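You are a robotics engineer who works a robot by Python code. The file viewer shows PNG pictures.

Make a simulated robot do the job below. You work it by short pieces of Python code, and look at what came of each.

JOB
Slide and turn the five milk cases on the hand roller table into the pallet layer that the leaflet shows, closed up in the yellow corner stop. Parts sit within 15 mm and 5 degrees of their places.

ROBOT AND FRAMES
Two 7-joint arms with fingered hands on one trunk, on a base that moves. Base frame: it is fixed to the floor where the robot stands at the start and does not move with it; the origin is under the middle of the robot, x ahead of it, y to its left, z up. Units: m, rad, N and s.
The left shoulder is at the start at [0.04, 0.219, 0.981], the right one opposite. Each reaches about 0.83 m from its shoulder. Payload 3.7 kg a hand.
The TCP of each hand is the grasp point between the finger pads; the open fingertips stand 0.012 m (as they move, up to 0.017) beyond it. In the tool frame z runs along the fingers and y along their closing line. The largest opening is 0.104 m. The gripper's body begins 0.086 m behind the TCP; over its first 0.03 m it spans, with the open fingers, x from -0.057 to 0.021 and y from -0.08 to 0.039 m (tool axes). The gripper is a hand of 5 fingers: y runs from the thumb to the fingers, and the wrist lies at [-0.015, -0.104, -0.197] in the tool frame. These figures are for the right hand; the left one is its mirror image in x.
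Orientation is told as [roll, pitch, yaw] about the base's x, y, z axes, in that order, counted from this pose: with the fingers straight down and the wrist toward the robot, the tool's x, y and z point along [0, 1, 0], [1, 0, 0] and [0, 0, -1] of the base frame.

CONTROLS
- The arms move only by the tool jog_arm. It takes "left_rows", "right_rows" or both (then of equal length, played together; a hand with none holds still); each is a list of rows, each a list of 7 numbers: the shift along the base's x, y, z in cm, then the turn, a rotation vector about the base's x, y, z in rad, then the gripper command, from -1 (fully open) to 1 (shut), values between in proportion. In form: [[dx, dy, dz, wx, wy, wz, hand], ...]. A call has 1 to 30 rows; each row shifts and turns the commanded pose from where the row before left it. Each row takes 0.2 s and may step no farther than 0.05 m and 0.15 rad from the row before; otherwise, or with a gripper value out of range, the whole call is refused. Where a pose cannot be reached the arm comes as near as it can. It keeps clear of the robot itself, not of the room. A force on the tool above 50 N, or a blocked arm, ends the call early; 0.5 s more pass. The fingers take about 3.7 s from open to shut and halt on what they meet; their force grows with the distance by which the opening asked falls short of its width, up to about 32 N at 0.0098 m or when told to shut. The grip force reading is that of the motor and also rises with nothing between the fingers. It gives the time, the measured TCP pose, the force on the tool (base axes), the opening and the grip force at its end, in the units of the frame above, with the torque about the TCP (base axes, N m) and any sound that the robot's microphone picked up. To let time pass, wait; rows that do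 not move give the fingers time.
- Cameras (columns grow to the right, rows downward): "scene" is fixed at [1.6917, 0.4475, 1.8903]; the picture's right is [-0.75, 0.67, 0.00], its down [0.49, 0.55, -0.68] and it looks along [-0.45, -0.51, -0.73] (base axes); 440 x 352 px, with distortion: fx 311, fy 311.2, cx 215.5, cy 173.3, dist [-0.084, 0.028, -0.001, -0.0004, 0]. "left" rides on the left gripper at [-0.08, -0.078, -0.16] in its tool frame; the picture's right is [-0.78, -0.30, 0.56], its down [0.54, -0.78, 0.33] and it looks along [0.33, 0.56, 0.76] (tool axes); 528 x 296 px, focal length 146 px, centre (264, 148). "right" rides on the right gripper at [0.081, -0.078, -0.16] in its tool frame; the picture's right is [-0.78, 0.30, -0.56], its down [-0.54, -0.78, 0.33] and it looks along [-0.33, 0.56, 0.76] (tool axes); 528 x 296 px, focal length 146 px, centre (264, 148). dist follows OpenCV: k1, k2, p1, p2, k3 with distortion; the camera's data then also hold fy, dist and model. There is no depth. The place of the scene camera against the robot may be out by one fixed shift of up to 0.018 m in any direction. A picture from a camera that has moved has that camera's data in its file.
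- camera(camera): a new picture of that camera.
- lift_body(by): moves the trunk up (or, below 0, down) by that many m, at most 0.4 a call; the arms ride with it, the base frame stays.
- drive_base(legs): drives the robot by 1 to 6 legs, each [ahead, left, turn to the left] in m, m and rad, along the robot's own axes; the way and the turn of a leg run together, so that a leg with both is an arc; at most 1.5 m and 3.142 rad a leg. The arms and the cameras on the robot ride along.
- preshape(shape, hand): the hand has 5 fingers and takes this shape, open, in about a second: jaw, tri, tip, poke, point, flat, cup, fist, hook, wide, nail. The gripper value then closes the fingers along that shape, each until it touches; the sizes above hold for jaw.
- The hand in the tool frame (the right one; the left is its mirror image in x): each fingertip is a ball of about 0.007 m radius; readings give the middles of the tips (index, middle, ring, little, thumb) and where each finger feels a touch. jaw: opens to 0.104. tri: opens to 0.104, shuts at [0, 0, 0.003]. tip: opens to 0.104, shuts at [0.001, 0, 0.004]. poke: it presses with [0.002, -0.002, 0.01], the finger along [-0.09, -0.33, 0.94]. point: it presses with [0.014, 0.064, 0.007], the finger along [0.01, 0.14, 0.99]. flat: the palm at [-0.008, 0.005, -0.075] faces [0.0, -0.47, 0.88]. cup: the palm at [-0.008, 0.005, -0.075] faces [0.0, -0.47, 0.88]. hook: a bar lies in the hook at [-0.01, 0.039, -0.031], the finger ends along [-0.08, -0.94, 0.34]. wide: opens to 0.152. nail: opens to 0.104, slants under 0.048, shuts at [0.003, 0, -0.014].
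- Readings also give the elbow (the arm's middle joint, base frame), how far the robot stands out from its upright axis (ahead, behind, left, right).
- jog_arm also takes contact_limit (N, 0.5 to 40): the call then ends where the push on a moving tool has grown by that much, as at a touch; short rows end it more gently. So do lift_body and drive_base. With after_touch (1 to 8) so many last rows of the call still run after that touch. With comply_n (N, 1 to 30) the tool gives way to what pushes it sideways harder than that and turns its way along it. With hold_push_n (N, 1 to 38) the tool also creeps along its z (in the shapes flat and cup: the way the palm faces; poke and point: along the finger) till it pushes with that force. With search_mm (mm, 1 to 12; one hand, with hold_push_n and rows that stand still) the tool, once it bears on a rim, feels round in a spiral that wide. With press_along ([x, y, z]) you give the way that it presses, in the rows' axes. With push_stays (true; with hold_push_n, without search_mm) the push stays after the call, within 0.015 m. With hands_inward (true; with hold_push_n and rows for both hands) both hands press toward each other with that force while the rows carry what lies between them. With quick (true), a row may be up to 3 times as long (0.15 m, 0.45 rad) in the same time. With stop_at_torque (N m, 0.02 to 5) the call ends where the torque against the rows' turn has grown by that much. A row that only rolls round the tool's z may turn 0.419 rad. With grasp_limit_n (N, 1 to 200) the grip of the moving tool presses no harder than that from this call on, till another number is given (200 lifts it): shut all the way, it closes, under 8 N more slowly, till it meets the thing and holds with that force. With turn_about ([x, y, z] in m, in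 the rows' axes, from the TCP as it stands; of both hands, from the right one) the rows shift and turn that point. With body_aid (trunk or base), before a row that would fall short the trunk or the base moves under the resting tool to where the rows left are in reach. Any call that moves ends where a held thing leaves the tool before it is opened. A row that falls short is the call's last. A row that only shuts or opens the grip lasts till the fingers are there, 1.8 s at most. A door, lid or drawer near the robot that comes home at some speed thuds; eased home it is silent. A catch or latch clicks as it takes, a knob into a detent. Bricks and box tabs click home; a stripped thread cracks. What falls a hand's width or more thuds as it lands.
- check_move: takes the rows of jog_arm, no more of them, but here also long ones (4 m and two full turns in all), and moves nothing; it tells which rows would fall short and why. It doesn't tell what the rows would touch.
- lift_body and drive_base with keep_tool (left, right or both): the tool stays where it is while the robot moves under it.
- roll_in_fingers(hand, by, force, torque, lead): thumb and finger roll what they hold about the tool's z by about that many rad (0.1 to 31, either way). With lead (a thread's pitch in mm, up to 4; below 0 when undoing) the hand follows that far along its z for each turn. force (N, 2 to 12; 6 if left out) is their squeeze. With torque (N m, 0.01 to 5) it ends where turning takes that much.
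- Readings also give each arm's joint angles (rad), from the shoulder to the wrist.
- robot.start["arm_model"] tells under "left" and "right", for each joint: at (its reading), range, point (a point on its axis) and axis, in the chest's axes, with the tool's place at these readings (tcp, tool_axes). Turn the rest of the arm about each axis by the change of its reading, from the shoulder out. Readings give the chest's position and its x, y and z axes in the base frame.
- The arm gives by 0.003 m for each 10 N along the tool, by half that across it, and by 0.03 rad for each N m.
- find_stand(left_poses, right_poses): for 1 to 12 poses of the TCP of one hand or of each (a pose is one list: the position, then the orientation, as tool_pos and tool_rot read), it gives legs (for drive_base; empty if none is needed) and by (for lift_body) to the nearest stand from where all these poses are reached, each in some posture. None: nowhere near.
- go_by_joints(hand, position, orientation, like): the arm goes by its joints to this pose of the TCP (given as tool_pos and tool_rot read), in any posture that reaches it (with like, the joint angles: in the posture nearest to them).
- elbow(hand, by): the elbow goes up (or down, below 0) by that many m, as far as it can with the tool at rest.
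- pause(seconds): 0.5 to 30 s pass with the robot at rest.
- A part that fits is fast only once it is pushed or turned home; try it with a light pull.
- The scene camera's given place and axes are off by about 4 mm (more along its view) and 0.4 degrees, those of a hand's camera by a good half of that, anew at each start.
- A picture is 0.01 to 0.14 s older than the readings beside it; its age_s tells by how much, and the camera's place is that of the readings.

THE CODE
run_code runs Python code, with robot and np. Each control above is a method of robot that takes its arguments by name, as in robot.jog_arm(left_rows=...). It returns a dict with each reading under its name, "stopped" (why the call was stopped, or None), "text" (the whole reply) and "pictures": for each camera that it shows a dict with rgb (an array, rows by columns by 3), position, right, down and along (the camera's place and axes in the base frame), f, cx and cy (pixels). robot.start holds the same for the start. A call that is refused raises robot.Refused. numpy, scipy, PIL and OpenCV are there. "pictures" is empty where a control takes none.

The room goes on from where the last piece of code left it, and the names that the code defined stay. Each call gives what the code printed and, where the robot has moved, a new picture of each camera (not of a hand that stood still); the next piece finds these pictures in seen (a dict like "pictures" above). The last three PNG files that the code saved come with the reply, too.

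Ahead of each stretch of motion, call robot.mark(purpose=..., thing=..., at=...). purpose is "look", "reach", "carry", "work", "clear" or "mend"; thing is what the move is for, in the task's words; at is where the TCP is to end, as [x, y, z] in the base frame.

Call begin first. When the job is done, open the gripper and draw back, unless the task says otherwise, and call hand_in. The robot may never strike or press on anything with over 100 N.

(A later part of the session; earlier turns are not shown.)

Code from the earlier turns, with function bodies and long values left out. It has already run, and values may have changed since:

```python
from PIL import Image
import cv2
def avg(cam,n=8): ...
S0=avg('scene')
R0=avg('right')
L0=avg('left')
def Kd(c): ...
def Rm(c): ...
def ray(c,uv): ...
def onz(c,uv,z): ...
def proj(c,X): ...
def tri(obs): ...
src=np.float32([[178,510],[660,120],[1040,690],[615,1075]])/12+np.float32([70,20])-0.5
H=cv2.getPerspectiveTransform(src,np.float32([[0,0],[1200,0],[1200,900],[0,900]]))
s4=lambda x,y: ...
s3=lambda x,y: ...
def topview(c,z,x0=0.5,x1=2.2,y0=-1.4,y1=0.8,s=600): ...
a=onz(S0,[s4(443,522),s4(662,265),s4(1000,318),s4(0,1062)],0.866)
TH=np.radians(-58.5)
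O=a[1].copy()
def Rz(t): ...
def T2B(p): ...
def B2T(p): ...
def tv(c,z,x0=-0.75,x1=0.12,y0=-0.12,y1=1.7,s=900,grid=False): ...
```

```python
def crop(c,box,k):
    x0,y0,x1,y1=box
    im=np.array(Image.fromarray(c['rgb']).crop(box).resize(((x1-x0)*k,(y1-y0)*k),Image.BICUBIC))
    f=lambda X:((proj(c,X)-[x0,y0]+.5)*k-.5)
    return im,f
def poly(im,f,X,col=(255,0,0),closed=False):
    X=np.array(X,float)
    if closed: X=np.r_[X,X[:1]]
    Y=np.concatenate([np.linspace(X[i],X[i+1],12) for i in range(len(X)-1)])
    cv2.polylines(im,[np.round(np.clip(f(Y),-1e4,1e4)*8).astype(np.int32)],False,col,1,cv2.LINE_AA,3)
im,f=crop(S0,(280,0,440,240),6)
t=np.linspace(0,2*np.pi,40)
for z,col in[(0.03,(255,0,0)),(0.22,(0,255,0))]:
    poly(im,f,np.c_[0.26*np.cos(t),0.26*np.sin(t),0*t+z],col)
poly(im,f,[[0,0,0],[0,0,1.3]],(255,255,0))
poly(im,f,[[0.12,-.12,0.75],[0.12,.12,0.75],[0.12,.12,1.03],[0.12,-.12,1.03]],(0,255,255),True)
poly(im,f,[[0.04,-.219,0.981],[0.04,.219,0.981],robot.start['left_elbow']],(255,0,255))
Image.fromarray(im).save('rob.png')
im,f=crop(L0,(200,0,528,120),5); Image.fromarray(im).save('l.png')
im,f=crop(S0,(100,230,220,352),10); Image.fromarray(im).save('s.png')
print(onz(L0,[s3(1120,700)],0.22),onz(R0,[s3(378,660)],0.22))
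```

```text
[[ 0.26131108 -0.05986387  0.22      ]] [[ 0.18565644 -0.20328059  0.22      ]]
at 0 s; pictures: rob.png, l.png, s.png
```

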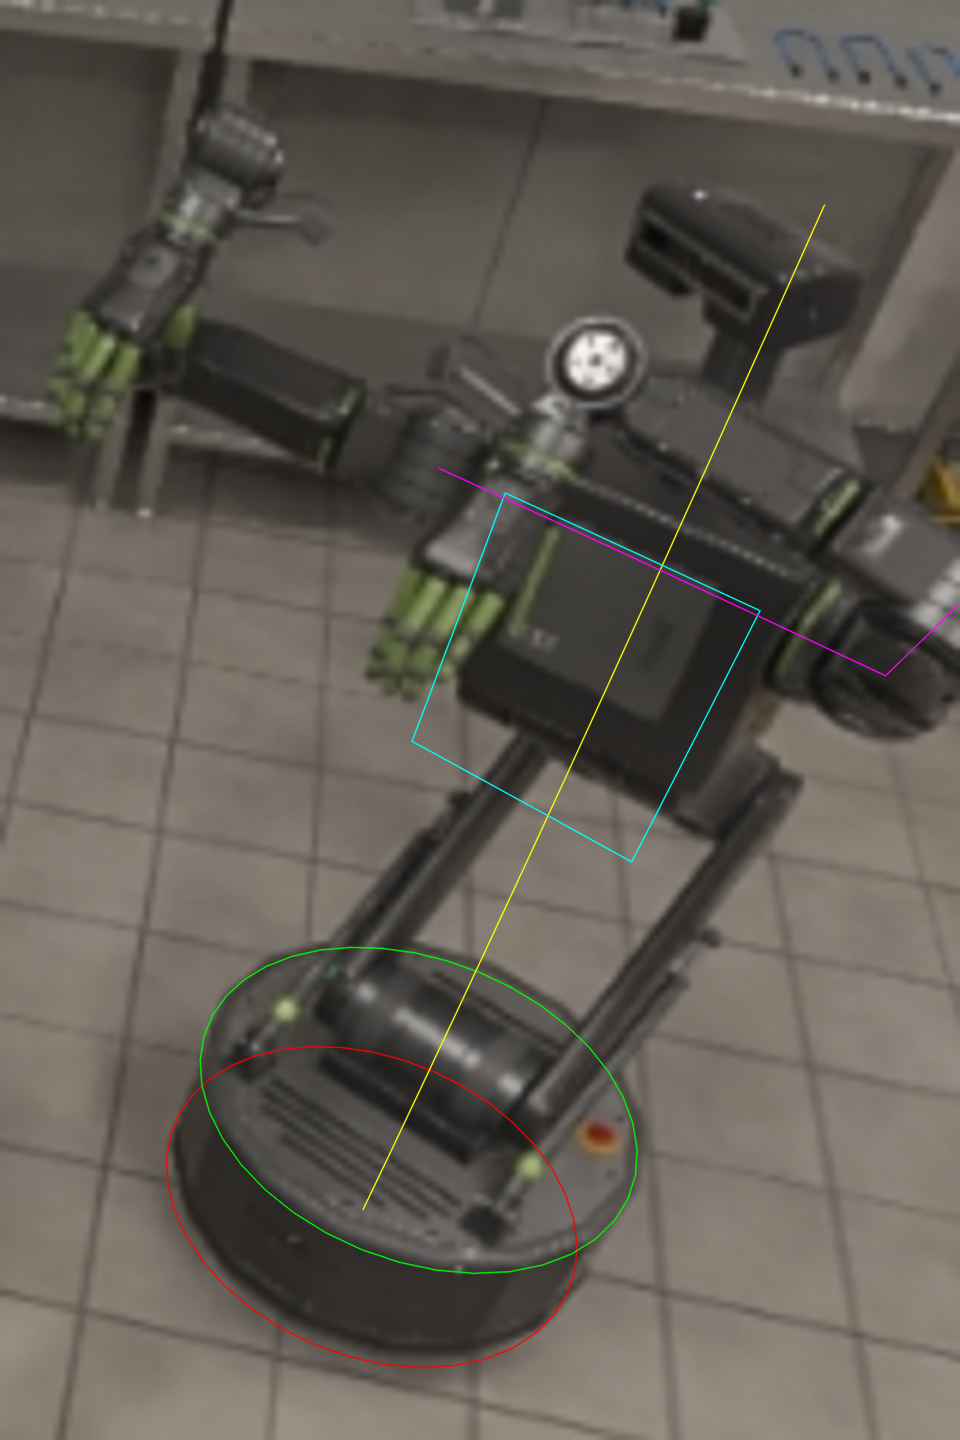

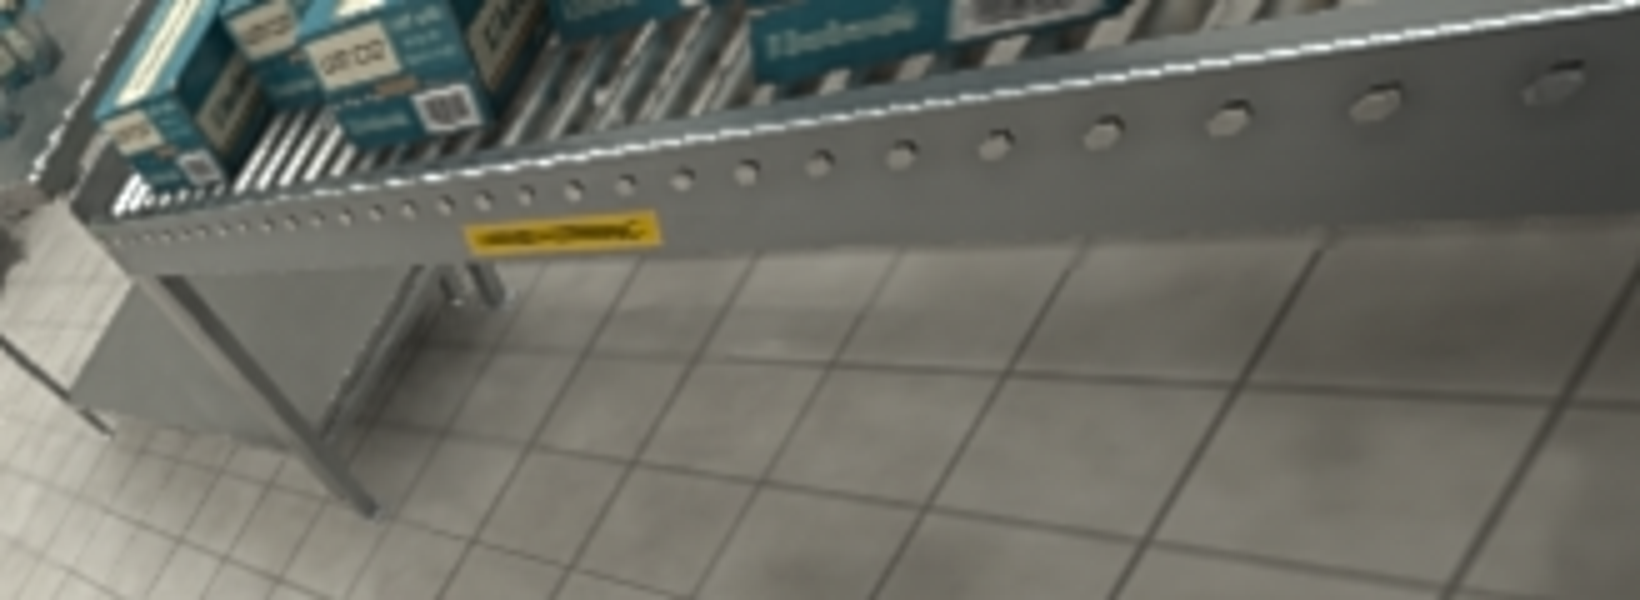

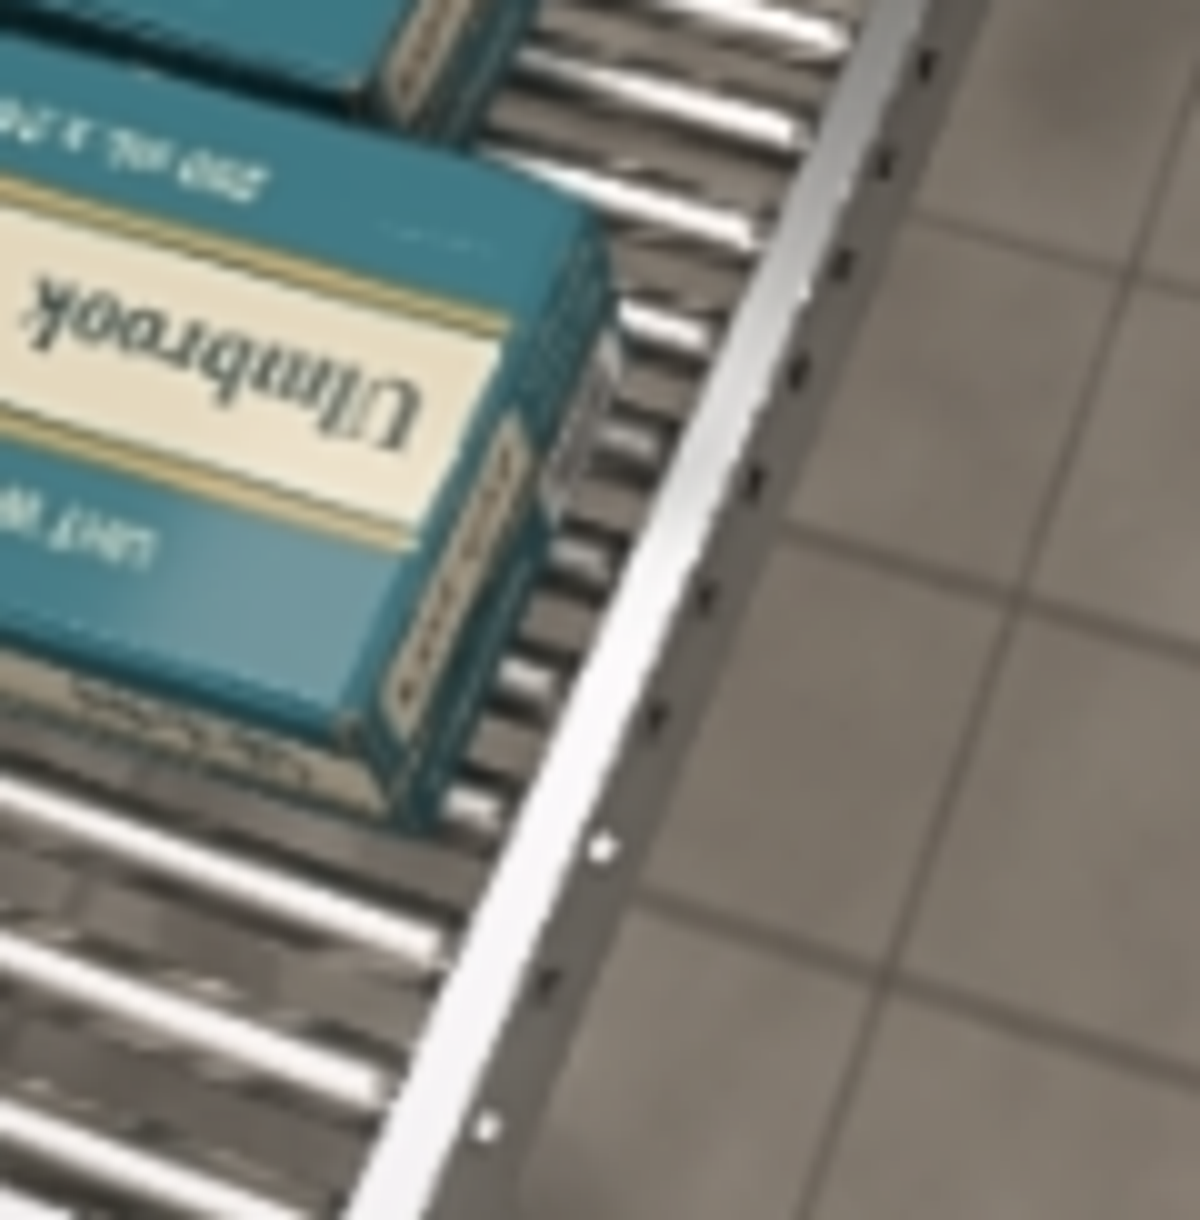

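```python
from scipy.spatial.transform import Rotation as Rot, Slerp
from scipy.optimize import least_squares
TH=np.radians(-58.95)
AM=robot.start['arm_model']
def rod(ax,t):
    ax=np.array(ax,float); ax/=np.linalg.norm(ax)
    K=np.array([[0,-ax[2],ax[1]],[ax[2],0,-ax[0]],[-ax[1],ax[0],0]])
    return np.eye(3)+np.sin(t)*K+(1-np.cos(t))*K@K
def fk(h,q):
    m=AM[h]; R=np.eye(3); t=np.zeros(3); pts=[];axs=[]
    for i in range(7):
        p=np.array(m['point'][i]); pts.append(R@p+t); axs.append(R@np.array(m['axis'][i]))
        Ri=rod(m['axis'][i],q[i]-m['at'][i])
        t=t+R@(p-Ri@p); R=R@Ri
    return R@np.array(m['tcp'])+t, R@np.array(m['tool_axes']).T, np.array(pts), np.array(axs)
def ik(h,p,R,q0,it=40,null=0.02):
    q=np.array(q0,float); rg=np.array(AM[h]['range']); mid=rg.mean(1); hw=(rg[:,1]-rg[:,0])/2
    for k in range(it):
        P_,R_,pts,axs=fk(h,q)
        e=np.r_[p-P_,0.3*Rot.from_matrix(R@R_.T).as_rotvec()]
        J=np.r_[np.cross(axs,P_-pts).T,0.3*axs.T]
        Ji=J.T@np.linalg.inv(J@J.T+1e-4*np.eye(6))
        dq=Ji@e
        if k<it//2: dq+=(np.eye(7)-Ji@J)@(-null*((q-mid)/hw)**5)
        n=np.abs(dq).max()
        if n>0.2: dq*=0.2/n
        q=np.clip(q+dq,rg[:,0],rg[:,1])
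    P_,R_,pts,axs=fk(h,q)
    return q,np.linalg.norm(p-P_),np.linalg.norm(Rot.from_matrix(R@R_.T).as_rotvec()),pts
ft=np.array([0,.882,.471]); nt=np.array([0,-.471,.882])
def padR(nyaw,pitch=0,slant=0):
    # palm normal heading nyaw (table frame); pitch: fingers swing toward the normal's left (+); slant: fingertips lean away from the face
    n=np.array([np.cos(nyaw),np.sin(nyaw),0]); l=np.array([-n[1],n[0],0])
    f=np.cos(pitch)*np.array([0,0,-1.])+np.sin(pitch)*l
    R=np.c_[np.cross(f,n),f,n]@np.c_[[1,0,0],ft,nt].T
    return rod(l,slant)@R
tipT={'right':np.array([-0.012,0.103,-0.013]),'left':np.array([0.012,0.103,-0.013])}
def padpose(h,c,nyaw,pitch=0,slant=0):
    R=padR(nyaw,pitch,slant); return np.array(c)-R@tipT[h],R
R000=np.array([[0,1,0],[1,0,0],[0,0,-1.]]).T
def interp(A,B,n):
    sl=Slerp([0,1],Rot.from_matrix([A[1],B[1]]))
    return [(A[0]+(B[0]-A[0])*s,sl(s).as_matrix()) for s in np.arange(1,n+1)/n]
def simpath(h,keys,chest,q0,n=10,head=0):
    q=np.array(q0); P_,R_,_,_=fk(h,q); Rh=Rz(head); cur=(Rh@P_+chest,Rh@R_)
    for nm,K in keys:
        me=0;mr=0;ez=9
        for p,R in interp(cur,K,n):
            q,e,er,pts=ik(h,Rh.T@(p-chest),Rh.T@R,q,it=12); me=max(me,e);mr=max(mr,er)
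        print('%-8s'%nm,np.round(q,2),'err %.3f %.2f'%(me,mr),'elb',np.round(Rh@pts[3]+chest,2),'wr',np.round(Rh@pts[5]+chest,2))
        cur=K
    return q
d=np.radians
def oncase(h,cx,cy,th,x,y,ny,pitch=0,slant=0,z=0.82):
    c=Rz(th)@[x,y,0]+[cx,cy,z]; return padpose(h,c,th+ny,pitch,slant)
a_,b_=0.1675,0.1025
ch=np.array([-0.80,0.45,1.18])
np.set_printoptions(suppress=True,linewidth=170)
c1=[(-.372,.53,0),(-.372,.40,d(30)),(-.372,.33,d(60)),(-.372,.28,d(90))]
c2=[(-.278,.745,0),(-.29,.62,d(-30)),(-.32,.6,d(-60)),(-.35,.58,d(-90))]
kl=[('c1',oncase('left',*c,-.125,b_,d(-90))) for c in c1]+[('pA0',padpose('left',[-.475,.37,.82],0)),('pA',padpose('left',[-.215,.27,.82],0))]+[('c2',oncase('left',*c,.14,b_,d(-90),d(35))) for c in c2]
kr=[('c1',oncase('right',*c,.125,-b_,d(90),d(-35))) for c in c1]+[('mid',padpose('right',[-.4,.2,.95],d(90))),('pA0',padpose('right',[-.475,.19,.82],0)),('pA',padpose('right',[-.215,.09,.82],0))]+[('c2',oncase('right',*c,-.125,-b_,d(90))) for c in c2]
simpath('left',kl,ch,robot.start['left_joint angles']);print()
simpath('right',kr,ch,robot.start['right_joint angles'])
print('Q')
ch=np.array([-0.78,0.48,1.15])
c1=[(-.372,.53,0),(-.372,.40,d(30)),(-.35,.33,d(60)),(-.3,.28,d(90)),(-.1125,.28,d(90))]
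c2=[(-.278,.745,0),(-.29,.62,d(30)),(-.29,.6,d(60)),(-.27,.6,d(90)),(-.1125,.6,d(90))]
kl=[('c',oncase('left',*c,a_+.025,.03,d(180),d(20),d(35),z=.865)) for c in c1+c2]
kr=[('c',oncase('right',*c,-a_,.03,0,d(-20))) for c in c1+c2]
simpath('left',kl,ch,robot.start['left_joint angles']);print()
simpath('right',[('mid',padpose('right',[-.4,.2,.95],d(90)))]+kr,ch,robot.start['right_joint angles'])
```

```text
c1       [ 1.46  1.17 -1.82  2.34 -1.66  0.95 -0.45] err 0.000 0.00 elb [-0.62  0.96  1.16] wr [-0.5   0.7   1.09]
c1       [ 1.26  0.34 -1.68  2.3  -2.28  1.35  0.95] err 0.000 0.00 elb [-0.47  0.76  1.08] wr [-0.57  0.48  1.09]
c1       [ 1.27 -0.24 -1.68  1.76 -2.3   1.56  1.49] err 0.000 0.00 elb [-0.47  0.58  1.09] wr [-0.58  0.3   1.09]
c1       [ 1.21 -0.4  -1.6   1.02 -2.34  1.64  1.67] err 0.167 0.26 elb [-0.49  0.53  1.08] wr [-0.44  0.24  1.05]
pA0      [ 1.35 -0.02 -1.71  1.91 -2.23  1.68  1.93] err 0.126 0.20 elb [-0.45  0.65  1.11] wr [-0.54  0.37  1.09]
pA       [ 1.38 -0.4  -1.6   0.03 -1.97  1.11  0.79] err 0.203 0.25 elb [-0.48  0.53  1.13] wr [-0.21  0.42  1.08]
c2       [ 2.97 -0.4  -1.28  0.03 -1.67  1.99 -3.  ] err 0.913 3.05 elb [-0.72  0.53  1.46] wr [-0.67  0.42  1.73]
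c2       [ 2.91 -0.4  -1.51  0.03 -1.88  1.6  -3.  ] err 0.923 2.25 elb [-0.7   0.53  1.46] wr [-0.63  0.42  1.72]
c2       [ 2.91 -0.4  -1.37  0.03 -1.69  1.55 -3.  ] err 0.850 2.05 elb [-0.7   0.53  1.46] wr [-0.63  0.42  1.72]
c2       [ 2.96 -0.4  -1.4   0.03 -1.67  1.76 -3.  ] err 0.783 1.85 elb [-0.71  0.53  1.46] wr [-0.66  0.42  1.73]

c1       [ 1.06  0.53 -1.41  1.83 -2.47  0.98 -0.31] err 0.000 0.00 elb [-0.51  0.09  1.05] wr [-0.4   0.36  1.04]
c1       [ 1.17  0.71 -1.43  1.54 -1.5   0.77 -1.59] err 0.000 0.00 elb [-0.53  0.04  1.09] wr [-0.32  0.24  1.04]
c1       [ 1.17  0.55 -1.31  1.13 -1.18  1.23 -2.37] err 0.000 0.00 elb [-0.5   0.08  1.08] wr [-0.24  0.22  1.04]
c1       [ 1.23  0.36 -1.33  0.84 -1.17  1.62 -2.86] err 0.000 0.00 elb [-0.47  0.14  1.08] wr [-0.2   0.25  1.04]
mid      [ 1.49  1.18 -1.35  1.96 -1.23  1.41 -0.79] err 0.000 0.00 elb [-0.62 -0.05  1.18] wr [-0.4   0.14  1.22]
pA0      [ 1.16  1.3  -1.55  2.46 -2.35  1.28  1.28] err 0.000 0.00 elb [-0.66 -0.07  1.14] wr [-0.54  0.19  1.09]
pA       [ 1.31  0.9  -1.45  1.31 -1.9   1.05  0.47] err 0.000 0.00 elb [-0.55 -0.    1.13] wr [-0.28  0.09  1.09]
c2       [ 1.32 -0.12 -1.57  1.34 -1.77  1.11 -0.12] err 0.000 0.00 elb [-0.46  0.29  1.1 ] wr [-0.41  0.58  1.09]
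c2       [ 1.34  0.01 -1.65  1.75 -2.11  1.2   0.76] err 0.000 0.00 elb [-0.45  0.25  1.11] wr [-0.48  0.54  1.09]
c2       [ 1.35 -0.28 -1.69  1.54 -2.21  1.41  1.37] err 0.000 0.00 elb [-0.47  0.34  1.11] wr [-0.53  0.63  1.09]
c2       [ 1.28 -0.4  -1.64  1.13 -2.26  1.59  1.68] err 0.083 0.13 elb [-0.49  0.37  1.1 ] wr [-0.46  0.67  1.07]
Q
c        [ 1.53  0.62 -1.64  1.5  -1.51  1.14 -2.46] err 0.000 0.00 elb [-0.47  0.87  1.14] wr [-0.27  0.66  1.11]
c        [ 1.56  0.48 -1.7   1.76 -1.83  1.18 -1.46] err 0.000 0.00 elb [-0.45  0.83  1.15] wr [-0.35  0.56  1.11]
c        [ 1.58  0.28 -1.72  1.84 -1.95  1.41 -0.65] err 0.000 0.00 elb [-0.43  0.77  1.15] wr [-0.41  0.48  1.11]
c        [ 1.6  -0.03 -1.74  1.61 -1.85  1.58 -0.08] err 0.000 0.00 elb [-0.42  0.67  1.16] wr [-0.43  0.38  1.11]
c        [ 1.54 -0.3  -1.74  0.56 -1.79  1.37 -0.84] err 0.000 0.00 elb [-0.44  0.59  1.14] wr [-0.24  0.38  1.11]
c        [ 1.45  0.6  -1.43  0.65 -1.38  1.38 -3.  ] err 0.012 0.31 elb [-0.47  0.86  1.12] wr [-0.18  0.87  1.11]
c        [ 1.4   0.85 -1.44  1.45 -1.68  1.21 -2.2 ] err 0.007 0.17 elb [-0.52  0.93  1.11] wr [-0.27  0.78  1.11]
c        [ 1.4   1.   -1.49  1.86 -1.92  1.29 -1.38] err 0.000 0.00 elb [-0.56  0.96  1.12] wr [-0.35  0.75  1.11]
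c        [ 1.41  0.97 -1.53  2.06 -2.04  1.53 -0.64] err 0.000 0.00 elb [-0.55  0.95  1.12] wr [-0.4   0.7   1.11]
c        [ 1.48  0.64 -1.56  1.33 -1.96  1.37 -1.01] err 0.000 0.00 elb [-0.47  0.87  1.13] wr [-0.24  0.7   1.11]

mid      [ 1.61  1.29 -1.39  1.99 -1.14  1.48 -0.84] err 0.001 0.01 elb [-0.63 -0.04  1.16] wr [-0.4   0.14  1.22]
c        [ 1.51 -0.4  -1.79  1.75 -1.85  1.9   2.08] err 0.004 0.01 elb [-0.46  0.4   1.13] wr [-0.6   0.65  1.07]
c        [ 1.79  0.16 -2.18  2.51 -2.25  1.62  1.99] err 0.050 0.16 elb [-0.43  0.23  1.21] wr [-0.6   0.42  1.06]
c        [ 2.01  1.58 -2.45  2.51 -2.37  0.96  0.14] err 0.126 0.30 elb [-0.72 -0.05  1.14] wr [-0.55  0.17  1.06]
c        [ 1.77  1.47 -2.05  1.89 -1.29  0.84 -1.4 ] err 0.023 0.05 elb [-0.69 -0.05  1.15] wr [-0.43  0.05  1.07]
c        [ 1.52  0.88 -1.78  1.02 -1.    0.99 -1.71] err 0.000 0.00 elb [-0.52  0.03  1.14] wr [-0.24  0.05  1.07]
c        [ 1.34 -0.4  -1.68  0.7  -2.14  1.86  1.52] err 0.313 0.53 elb [-0.46  0.4   1.08] wr [-0.32  0.66  1.03]
c        [ 1.42 -0.2  -1.73  1.83 -2.21  1.79  1.41] err 0.270 0.46 elb [-0.44  0.34  1.1 ] wr [-0.55  0.61  1.07]
c        [ 1.61  0.28 -1.9   2.21 -2.31  1.31  0.98] err 0.000 0.00 elb [-0.43  0.19  1.16] wr [-0.51  0.46  1.07]
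c        [ 1.68  0.59 -1.97  1.98 -1.96  0.75 -0.08] err 0.000 0.00 elb [-0.47  0.1   1.17] wr [-0.4   0.37  1.07]
c        [ 1.53  0.38 -1.77  1.24 -1.48  0.81 -0.81] err 0.000 0.00 elb [-0.44  0.16  1.13] wr [-0.24  0.37  1.07]
at 0 s; pictures: none, as the robot has not moved
```

```python
robot.mark(purpose='reach',thing='first milk case',at=T2B([-0.28,0.53,0.92]).tolist())
r=robot.preshape(shape='flat',hand='left')
r=robot.preshape(shape='flat',hand='right')
r=robot.lift_body(by=0.18)
print(r['text'])
```

```text
time_s: 4.6
left_tool_pos: [0.4254, -0.0287, 1.2333]
left_tool_rot: [0.001, 0.0, 0.002]
left_force: [0.4, -0.4, 0.3]
left_ft_torque: [-0.02, 0.01, 0.03]
left_finger_gap: 0.0002
left_gripper_force: 0.0
left_shape: flat
left_fingertips: [[-0.0113, 0.0938, -0.0208], [0.0098, 0.1065, -0.0196], [0.032, 0.0977, -0.0237], [0.0553, 0.0758, -0.036], [-0.0411, 0.0562, -0.0466]]
left_joint angles: [2.253, 0.225, -1.464, 1.609, -1.531, 1.684, -1.752]
left_elbow: [0.2808, 0.2701, 1.3605]
right_tool_pos: [0.3408, -0.3804, 1.2554]
right_tool_rot: [0.0, 0.002, 0.0]
right_force: [0.2, 0.3, -0.2]
right_ft_torque: [0.0, 0.0, 0.02]
right_finger_gap: 0.0001
right_gripper_force: 0.1
right_shape: flat
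right_fingertips: [[0.0113, 0.093, -0.021], [-0.0095, 0.1061, -0.02], [-0.0312, 0.0974, -0.0232], [-0.0544, 0.0765, -0.0362], [0.0415, 0.0572, -0.0462]]
right_joint angles: [2.004, 1.307, -0.923, 1.881, -1.484, 2.009, -2.567]
right_elbow: [0.1224, -0.5223, 1.2141]
trunk travel left (down, up): [-0.398, 0.073]
robot x, y, heading: [0.0, 0.0007, 0.001]
stands out: [0.542, 0.345, 0.327, 0.594]
chest position: [0.0007, -0.003, 1.1604]
chest axes: [[1.0, 0.0, -0.0013], [0.0, 1.0, 0.002], [0.0013, -0.002, 1.0]]
at 5 s; pictures: scene, right, left
```

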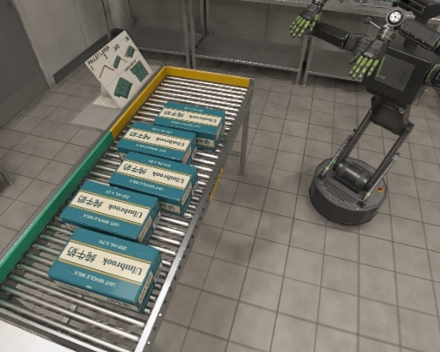

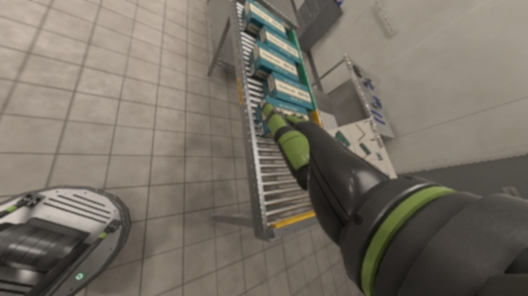

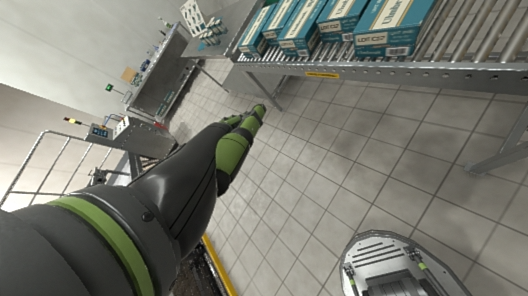

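```python
S1=avg('scene'); R1=avg('right'); L1=avg('left'); last=r
def palmT(h): return np.array([-0.008 if h=='right' else 0.008,0.005,-0.075])
def padpose(h,c,nyaw,pitch=0,slant=0,fc=0.06):
    R=padR(nyaw,pitch,slant); return np.array(c)-R@(palmT(h)+fc*ft+0.003*nt),R
def Qpose(c,pl,pr,sl=30,sr=10,off=0.03,gap=0,z=0.905):
    return (oncase('left',*c,a_+gap,off,d(180),d(pl),d(sl),z=z),oncase('right',*c,-a_-gap,off,0,d(-pr),d(sr),z=z))
for by,cs in[(0.39,[(-.372,.53,0),(-.35,.42,d(30)),(-.32,.36,d(60)),(-.27,.31,d(90)),(-.1125,.26,d(90)),(-.1125,.18,d(90))]),
             (0.66,[(-.278,.745,0),(-.29,.62,d(30)),(-.29,.6,d(60)),(-.27,.6,d(90)),(-.1125,.6,d(90)),(-.1125,.51,d(90))])]:
  for pp in (10,):
    ch=np.array([-0.79,by,1.16]); print(by,pp)
    K=[Qpose(c,pp,pp) for c in cs]
    simpath('left',[('L',k[0]) for k in K],ch,r['left_joint angles'])
    simpath('right',[('mid',padpose('right',[-.45,by-.2,1.1],d(90)))]+[('R',k[1]) for k in K],ch,r['right_joint angles'])
    print(K[0][0][0],K[0][1][0])
```

```text
0.39 10
L        [ 1.56  0.64 -1.7   1.39 -1.49  1.27 -2.49] err 0.000 0.00 elb [-0.49  0.79  1.15] wr [-0.26  0.6   1.12]
L        [ 1.57  0.57 -1.72  1.52 -1.63  1.26 -1.73] err 0.000 0.00 elb [-0.47  0.77  1.16] wr [-0.29  0.54  1.12]
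L        [ 1.58  0.52 -1.73  1.66 -1.74  1.34 -1.  ] err 0.000 0.00 elb [-0.47  0.75  1.16] wr [-0.33  0.5   1.12]
L        [ 1.59  0.33 -1.73  1.62 -1.74  1.45 -0.34] err 0.000 0.00 elb [-0.44  0.7   1.16] wr [-0.34  0.42  1.12]
L        [ 1.5  -0.33 -1.68  0.13 -1.64  1.39 -1.17] err 0.001 0.00 elb [-0.46  0.49  1.14] wr [-0.19  0.37  1.12]
L        [ 1.49 -0.4  -1.67  0.03 -1.67  1.38 -1.1 ] err 0.073 0.10 elb [-0.47  0.47  1.13] wr [-0.19  0.36  1.11]
mid      [ 1.94  1.12 -1.44  2.12 -0.97  1.48 -0.48] err 0.004 0.02 elb [-0.61 -0.1   1.22] wr [-0.46  0.13  1.31]
R        [ 1.77 -0.4  -1.81  1.51 -1.55  1.5   1.92] err 0.033 0.07 elb [-0.47  0.31  1.21] wr [-0.53  0.59  1.13]
R        [ 1.84  0.16 -1.93  2.26 -1.84  1.32  1.57] err 0.005 0.01 elb [-0.44  0.14  1.24] wr [-0.55  0.39  1.12]
R        [ 1.87  0.79 -2.06  2.32 -1.9   1.07  0.51] err 0.000 0.00 elb [-0.52 -0.04  1.22] wr [-0.48  0.23  1.12]
R        [ 1.73  0.95 -1.91  1.8  -1.46  1.04 -0.83] err 0.000 0.00 elb [-0.55 -0.08  1.19] wr [-0.34  0.12  1.12]
R        [ 1.56  0.57 -1.71  0.83 -1.25  1.24 -1.42] err 0.000 0.00 elb [-0.47  0.02  1.15] wr [-0.19  0.07  1.12]
R        [ 1.52  0.6  -1.63  0.61 -1.25  1.33 -1.66] err 0.000 0.00 elb [-0.48  0.01  1.15] wr [-0.19 -0.01  1.12]
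[-0.27623882  0.55716965  0.89824387] [-0.46977683  0.55716965  0.92318744]
0.66 10
L        [ 1.51  0.2  -1.63  0.64 -1.43  1.34 -2.8 ] err 0.000 0.00 elb [-0.44  0.93  1.14] wr [-0.16  0.82  1.12]
L        [ 1.55  0.26 -1.7   1.09 -1.58  1.27 -1.86] err 0.000 0.00 elb [-0.44  0.94  1.15] wr [-0.23  0.74  1.12]
L        [ 1.59  0.39 -1.74  1.48 -1.7   1.32 -1.06] err 0.000 0.00 elb [-0.45  0.98  1.16] wr [-0.3   0.74  1.12]
L        [ 1.61  0.39 -1.76  1.66 -1.73  1.43 -0.36] err 0.000 0.00 elb [-0.45  0.98  1.17] wr [-0.34  0.71  1.12]
L        [ 1.54  0.03 -1.71  0.66 -1.64  1.38 -0.99] err 0.000 0.00 elb [-0.43  0.87  1.15] wr [-0.19  0.71  1.12]
L        [ 1.5  -0.31 -1.68  0.25 -1.66  1.39 -1.07] err 0.010 0.01 elb [-0.45  0.77  1.14] wr [-0.2   0.63  1.12]
mid      [ 1.94  1.12 -1.44  2.12 -0.97  1.48 -0.48] err 0.004 0.02 elb [-0.61  0.17  1.22] wr [-0.46  0.4   1.31]
R        [ 1.76 -0.25 -1.87  1.51 -1.6   1.44  1.7 ] err 0.000 0.00 elb [-0.45  0.54  1.21] wr [-0.47  0.82  1.12]
R        [ 1.85  0.46 -2.    2.25 -1.88  1.25  1.27] err 0.000 0.00 elb [-0.47  0.32  1.23] wr [-0.49  0.59  1.12]
R        [ 1.82  0.89 -2.01  2.23 -1.85  1.08  0.3 ] err 0.000 0.00 elb [-0.54  0.21  1.21] wr [-0.45  0.47  1.12]
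R        [ 1.69  0.92 -1.85  1.81 -1.49  1.06 -0.77] err 0.000 0.00 elb [-0.54  0.2   1.18] wr [-0.34  0.41  1.12]
R        [ 1.55  0.49 -1.69  0.9  -1.32  1.21 -1.25] err 0.000 0.00 elb [-0.46  0.31  1.15] wr [-0.19  0.41  1.12]
R        [ 1.52  0.59 -1.62  0.79 -1.31  1.28 -1.47] err 0.000 0.00 elb [-0.48  0.28  1.15] wr [-0.19  0.32  1.12]
[-0.18223882  0.77216965  0.89824387] [-0.37577683  0.77216965  0.92318744]
at 5 s; pictures: none, as the robot has not moved
```

```python
def leg_to(r,xt,yt,head=0):
    x,y,hd=r['robot x, y, heading']; g=T2B([xt,yt,0])
    dl=(Rz(hd).T@(g-[x,y,0]))[:2]; ph=TH+head-hd
    if abs(ph)<1e-3: return [float(dl[0]),float(dl[1]),float(ph)]
    V=np.array([[np.sin(ph),-(1-np.cos(ph))],[1-np.cos(ph),np.sin(ph)]])/ph
    v=np.linalg.solve(V,dl); return [float(v[0]),float(v[1]),float(ph)]
lg=leg_to(r,-0.785,0.42); print(lg)
r=robot.drive_base(legs=[lg]); print(r['text'])
print(B2T(r['chest position']))
```

```text
[0.7296634538089077, 0.010747147371789388, -1.0298715940506573]
time_s: 9.6
left_tool_pos: [0.8258, -0.7202, 1.234]
left_tool_rot: [0.001, 0.001, -1.024]
left_force: [0.6, -0.6, -0.6]
left_ft_torque: [0.01, -0.03, 0.0]
left_finger_gap: 0.0002
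left_gripper_force: 0.1
left_shape: flat
left_fingertips: [[-0.0113, 0.0938, -0.0208], [0.0098, 0.1065, -0.0196], [0.032, 0.0977, -0.0237], [0.0553, 0.0758, -0.036], [-0.0411, 0.0562, -0.0466]]
left_joint angles: [2.253, 0.225, -1.464, 1.606, -1.531, 1.686, -1.756]
left_elbow: [1.0079, -0.4397, 1.362]
right_tool_pos: [0.4788, -0.8305, 1.2556]
right_tool_rot: [0.001, 0.003, -1.023]
right_force: [0.8, 0.0, 0.2]
right_ft_torque: [0.0, -0.02, 0.0]
right_finger_gap: 0.0001
right_gripper_force: 0.2
right_shape: flat
right_fingertips: [[0.0113, 0.093, -0.021], [-0.0095, 0.1061, -0.02], [-0.0312, 0.0974, -0.0232], [-0.0544, 0.0765, -0.0362], [0.0415, 0.0572, -0.0462]]
right_joint angles: [2.005, 1.306, -0.923, 1.878, -1.484, 2.011, -2.566]
right_elbow: [0.2502, -0.7168, 1.2128]
trunk travel left (down, up): [-0.398, 0.073]
robot x, y, heading: [0.6276, -0.341, -1.023]
stands out: [0.543, 0.345, 0.327, 0.594]
chest position: [0.6276, -0.3447, 1.1602]
chest axes: [[0.5195, -0.8544, -0.0017], [0.8544, 0.5195, 0.0019], [-0.0008, -0.0025, 1.0]]
cut short: leg 1
[-0.76766963  0.42690529  1.1602    ]
at 10 s; pictures: scene, right, left
```

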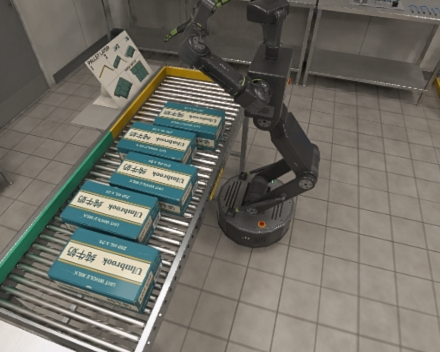

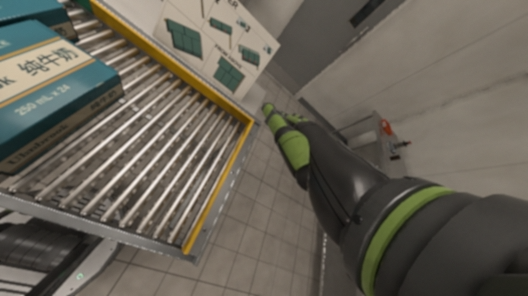

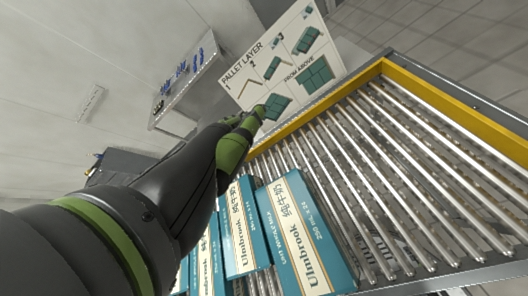

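```python
print(r['stopped'],{k:v for k,v in r.items() if k not in last and k!='pictures'})
S2=avg('scene'); R2=avg('right'); L2=avg('left'); last=r
im,f=crop(S2,(170,0,340,260),5); Image.fromarray(im).save('s.png')
im,f=crop(L2,(200,0,528,296),5); Image.fromarray(im).save('l.png')
im,f=crop(R2,(0,0,300,296),5); Image.fromarray(im).save('r.png')
```

```text
None {'cut short': 'leg 1'}
at 10 s; pictures: s.png, l.png, r.png
```

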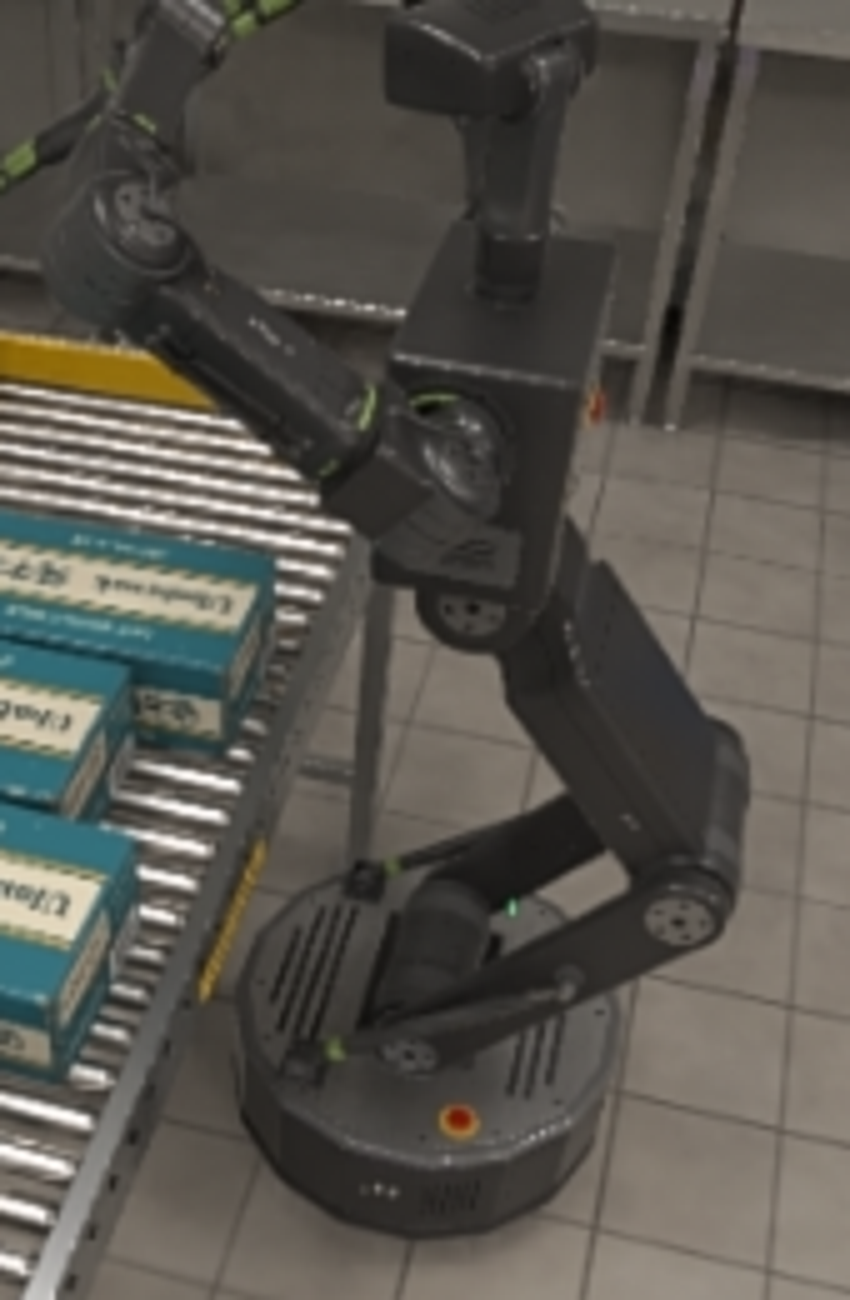

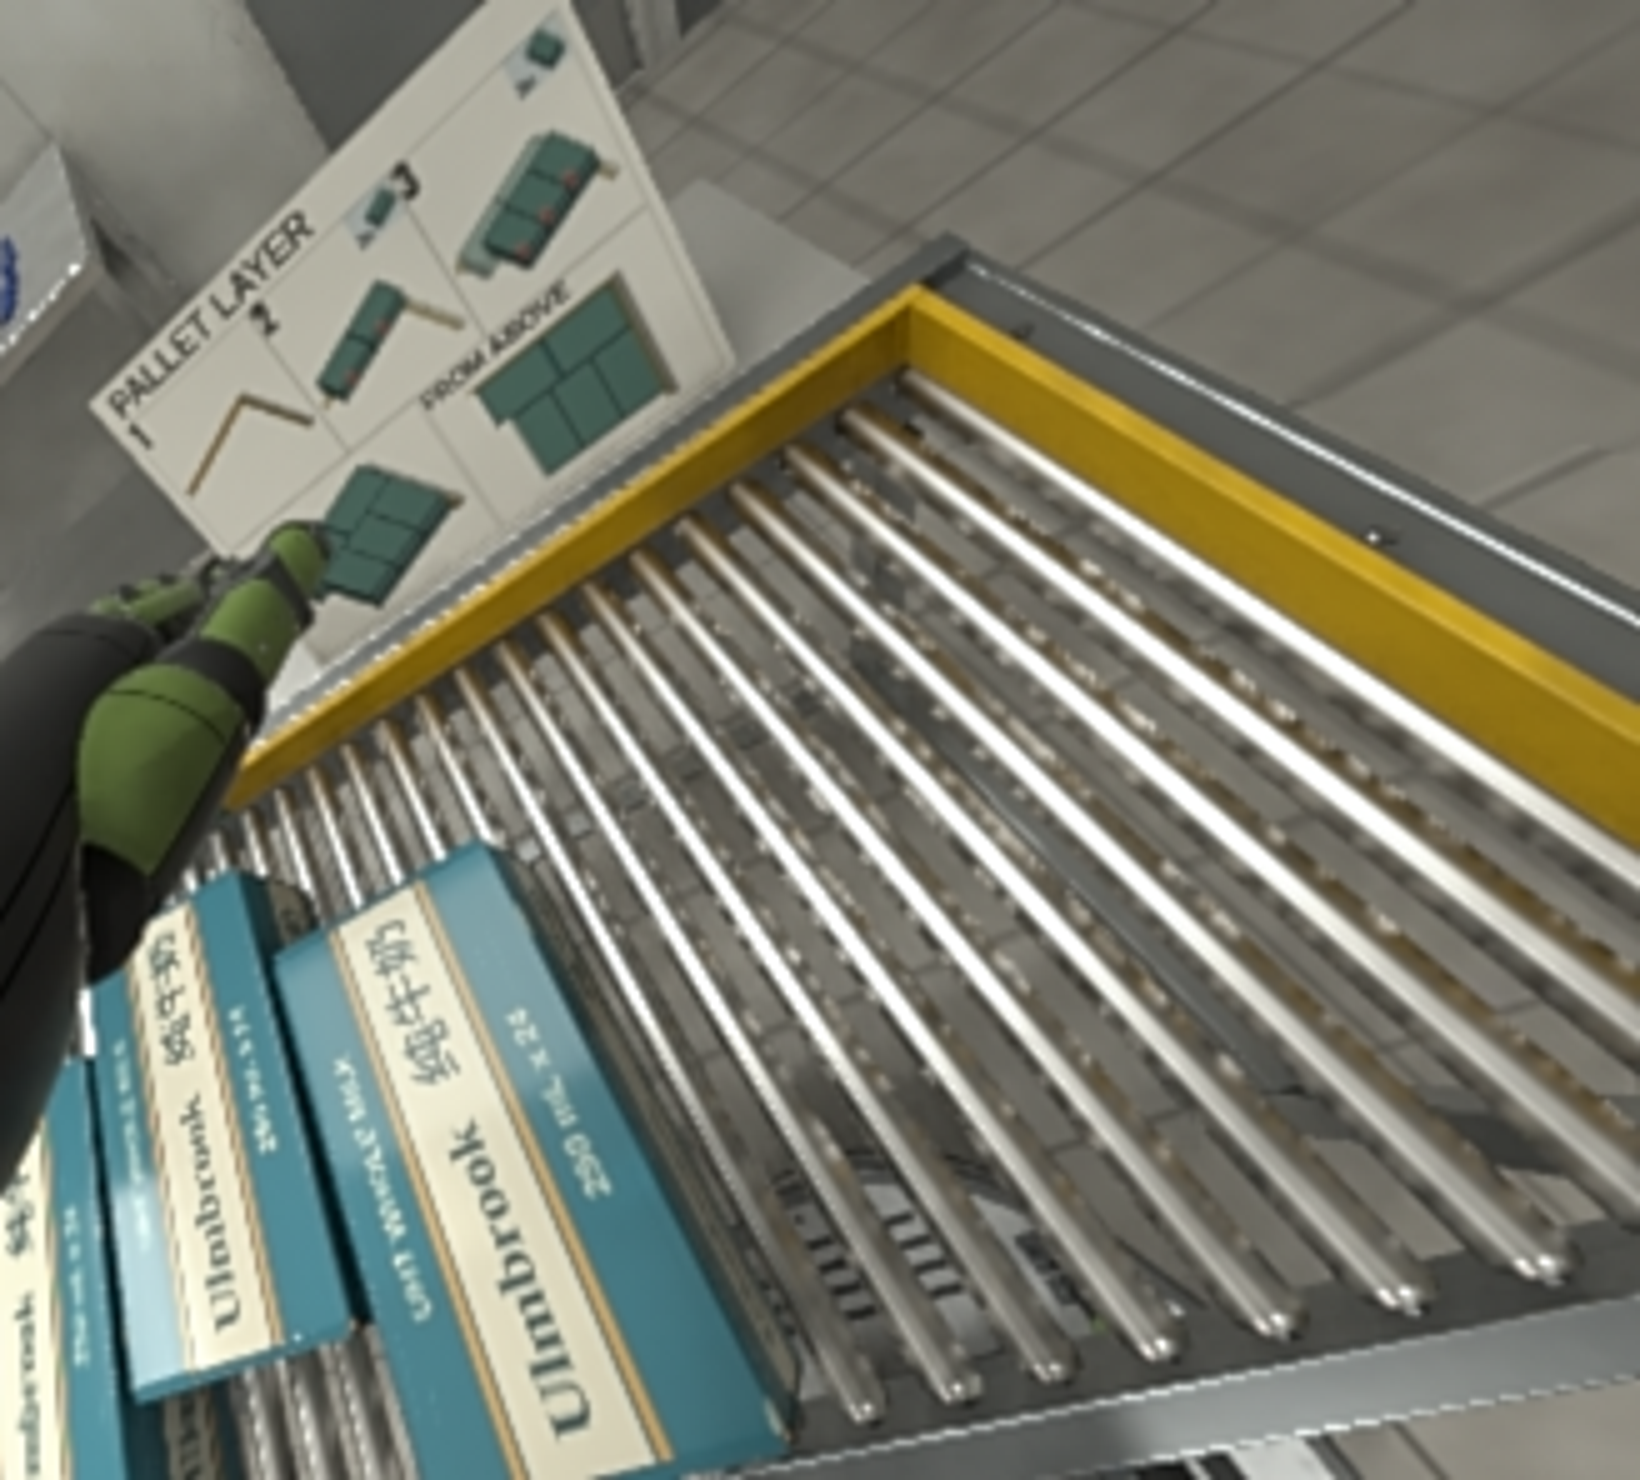

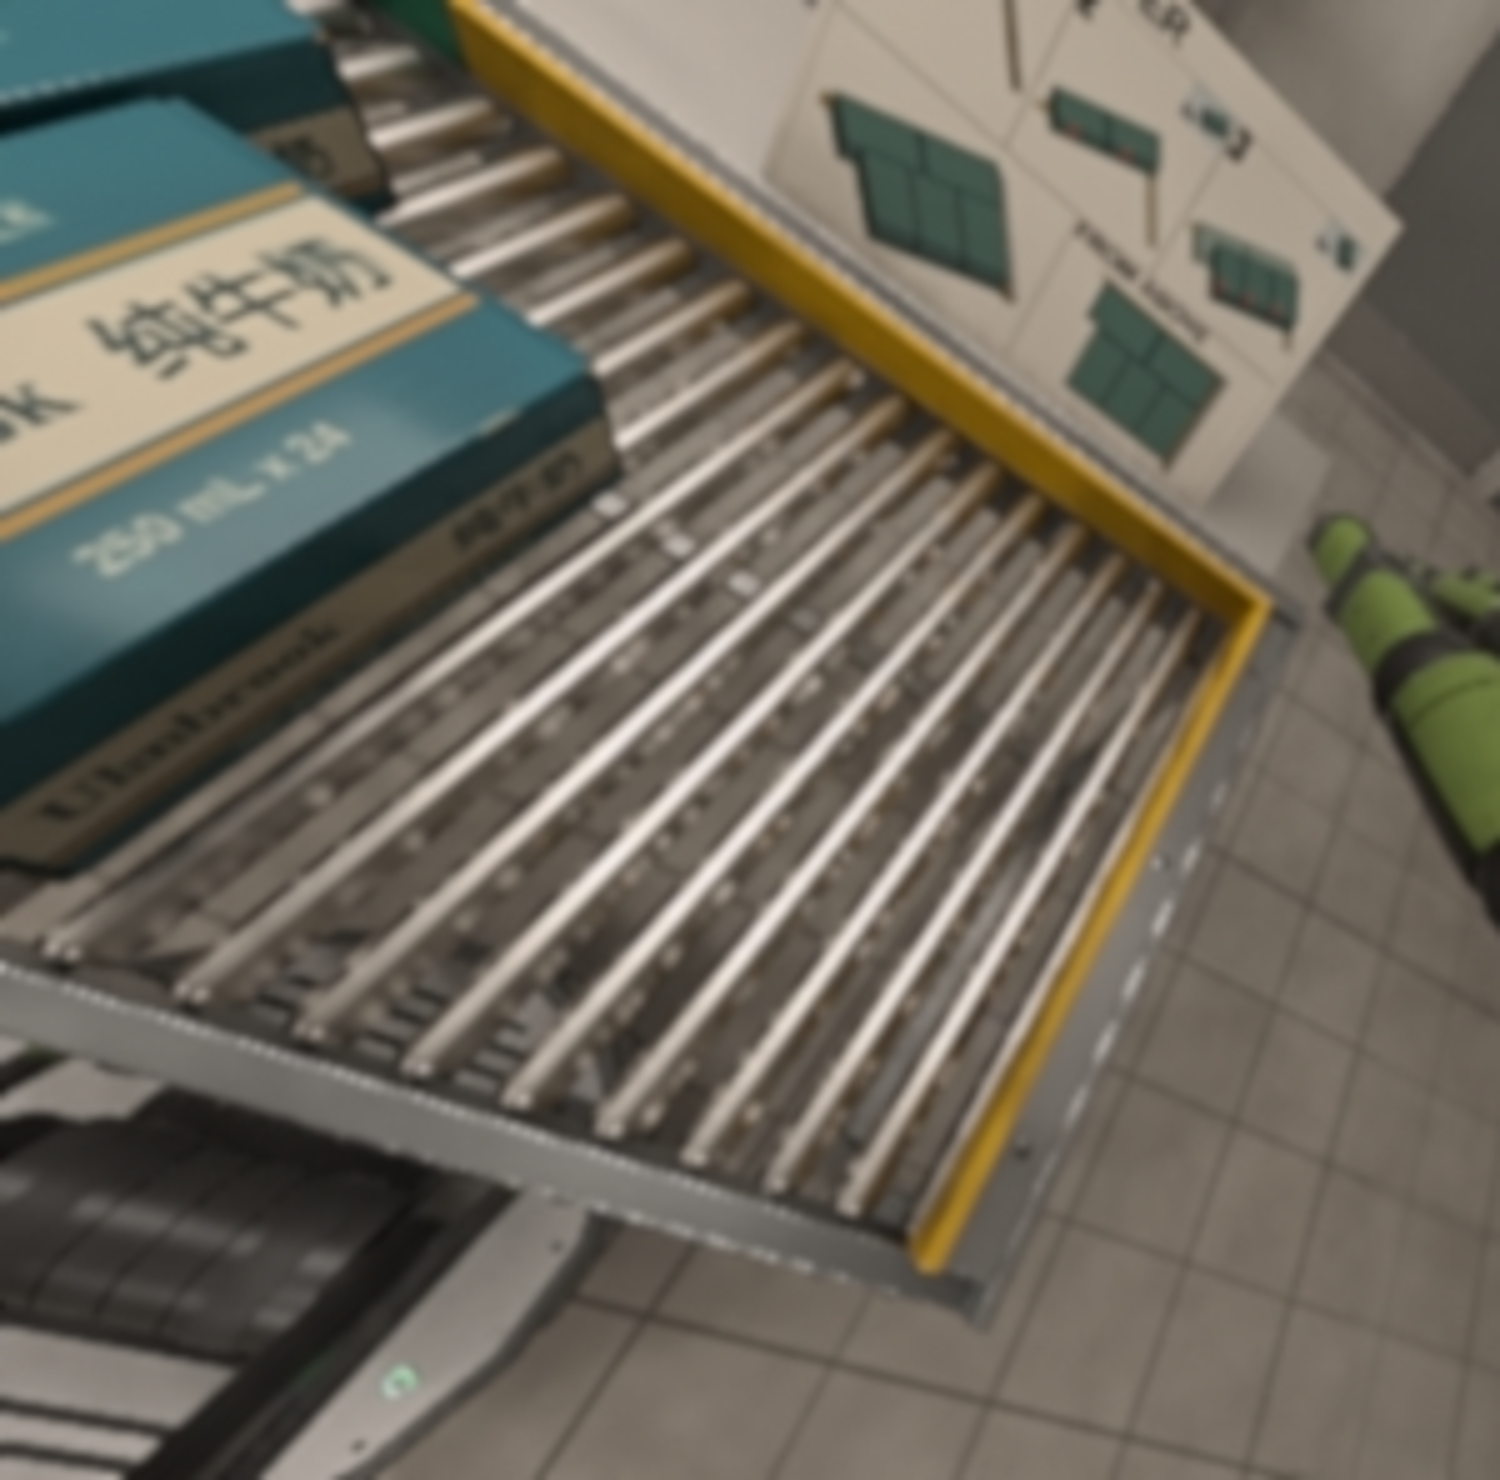

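```python
from scipy.ndimage import map_coordinates
s5=lambda x,y,ox=0:((x+.5)/5-.5+ox,(y+.5)/5-.5)
for n,o in dict(yc=[(L2,s5(918,285,200)),(R2,s5(1270,603)),(S0,s4(662,265))],
  b1=[(L2,s5(425,880,200)),(R2,s5(478,297))],b2=[(L2,s5(327,930,200)),(R2,s5(293,183))],
  ye=[(R2,s5(940,1272)),(S0,s4(1000,318)),(R0,s3(930,697))]).items():
    X,e=tri(o); print(n,B2T(X).round(4),e)
G=dict(ex=-0.012,ey=0.012,eth=0.,zr=0.866,zy=0.80,tk=0.012,ye=0.57,yl=0.70,zt=0.905,zb=0.79,a=0.1675,b=0.1025,ba=0.162,bw=0.048)
CS=[[-.372,.53,0],[-.278,.74,0],[-.36,.955,0],[-.265,1.17,0],[-.368,1.385,0]]
CC={'scene':np.zeros(6),'left':np.zeros(6),'right':np.zeros(6)}
def cor(c,k,v=None):
    v=CC[k] if v is None else v
    R=Rm(c); c=dict(c); c['position']=np.array(c['position'])+v[:3]@R
    R=Rot.from_rotvec(v[3:]).as_matrix()@R
    c['right'],c['down'],c['along']=R; return c
def caseP(c,P): return T2B(np.array(P,float)@Rz(c[2]).T+[c[0],c[1],0])
def stopP(G,P): return T2B(np.array(P,float)@Rz(G['eth']).T+[G['ex'],G['ey'],0])
def draw(c,box,k,G=None,CS_=None):
    G=G or globals()['G']; CS_=CS if CS_ is None else CS_
    im,f=crop(c,box,k); a,b=G['a'],G['b']
    for cs in CS_:
        for z,col in[(G['zt'],(255,0,0)),(G['zb'],(255,0,255))]:
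            poly(im,f,caseP(cs,[[a,b,z],[a,-b,z],[-a,-b,z],[-a,b,z]]),col,True)
        z=G['zt'];A,W=G['ba'],G['bw']
        poly(im,f,caseP(cs,[[A,W,z],[A,-W,z],[-A,-W,z],[-A,W,z]]),(0,0,255),True)
    for z,t in[(G['zr'],0),(G['zy'],0),(G['zr'],G['tk'])]:
        poly(im,f,stopP(G,[[t,G['yl'],z],[t,-t,z],[-G['ye'],-t,z]]),(0,255,0))
    return Image.fromarray(im)
draw(L2,(200,0,528,296),4).save('l.png');draw(R2,(0,0,300,296),4).save('r.png');draw(S0,(0,50,270,330),5).save('s.png')
```

```text
yc [-0.0009 -0.0007  0.8683] [array([-1.8,  1. ]), array([0.3, 0.7]), array([ 0.1, -0.4])]
b1 [-0.2378  0.4836  0.9439] [array([-0. , -0.3]), array([-0.5,  0.2])]
b2 [-0.229   0.5772  0.9274] [array([0. , 0.1]), array([0.1, 0. ])]
ye [-0.5779 -0.0037  0.8613] [array([-0.7,  0.8]), array([-0.3,  0.2]), array([0.6, 0.6])]
at 10 s; pictures: l.png, r.png, s.png
```

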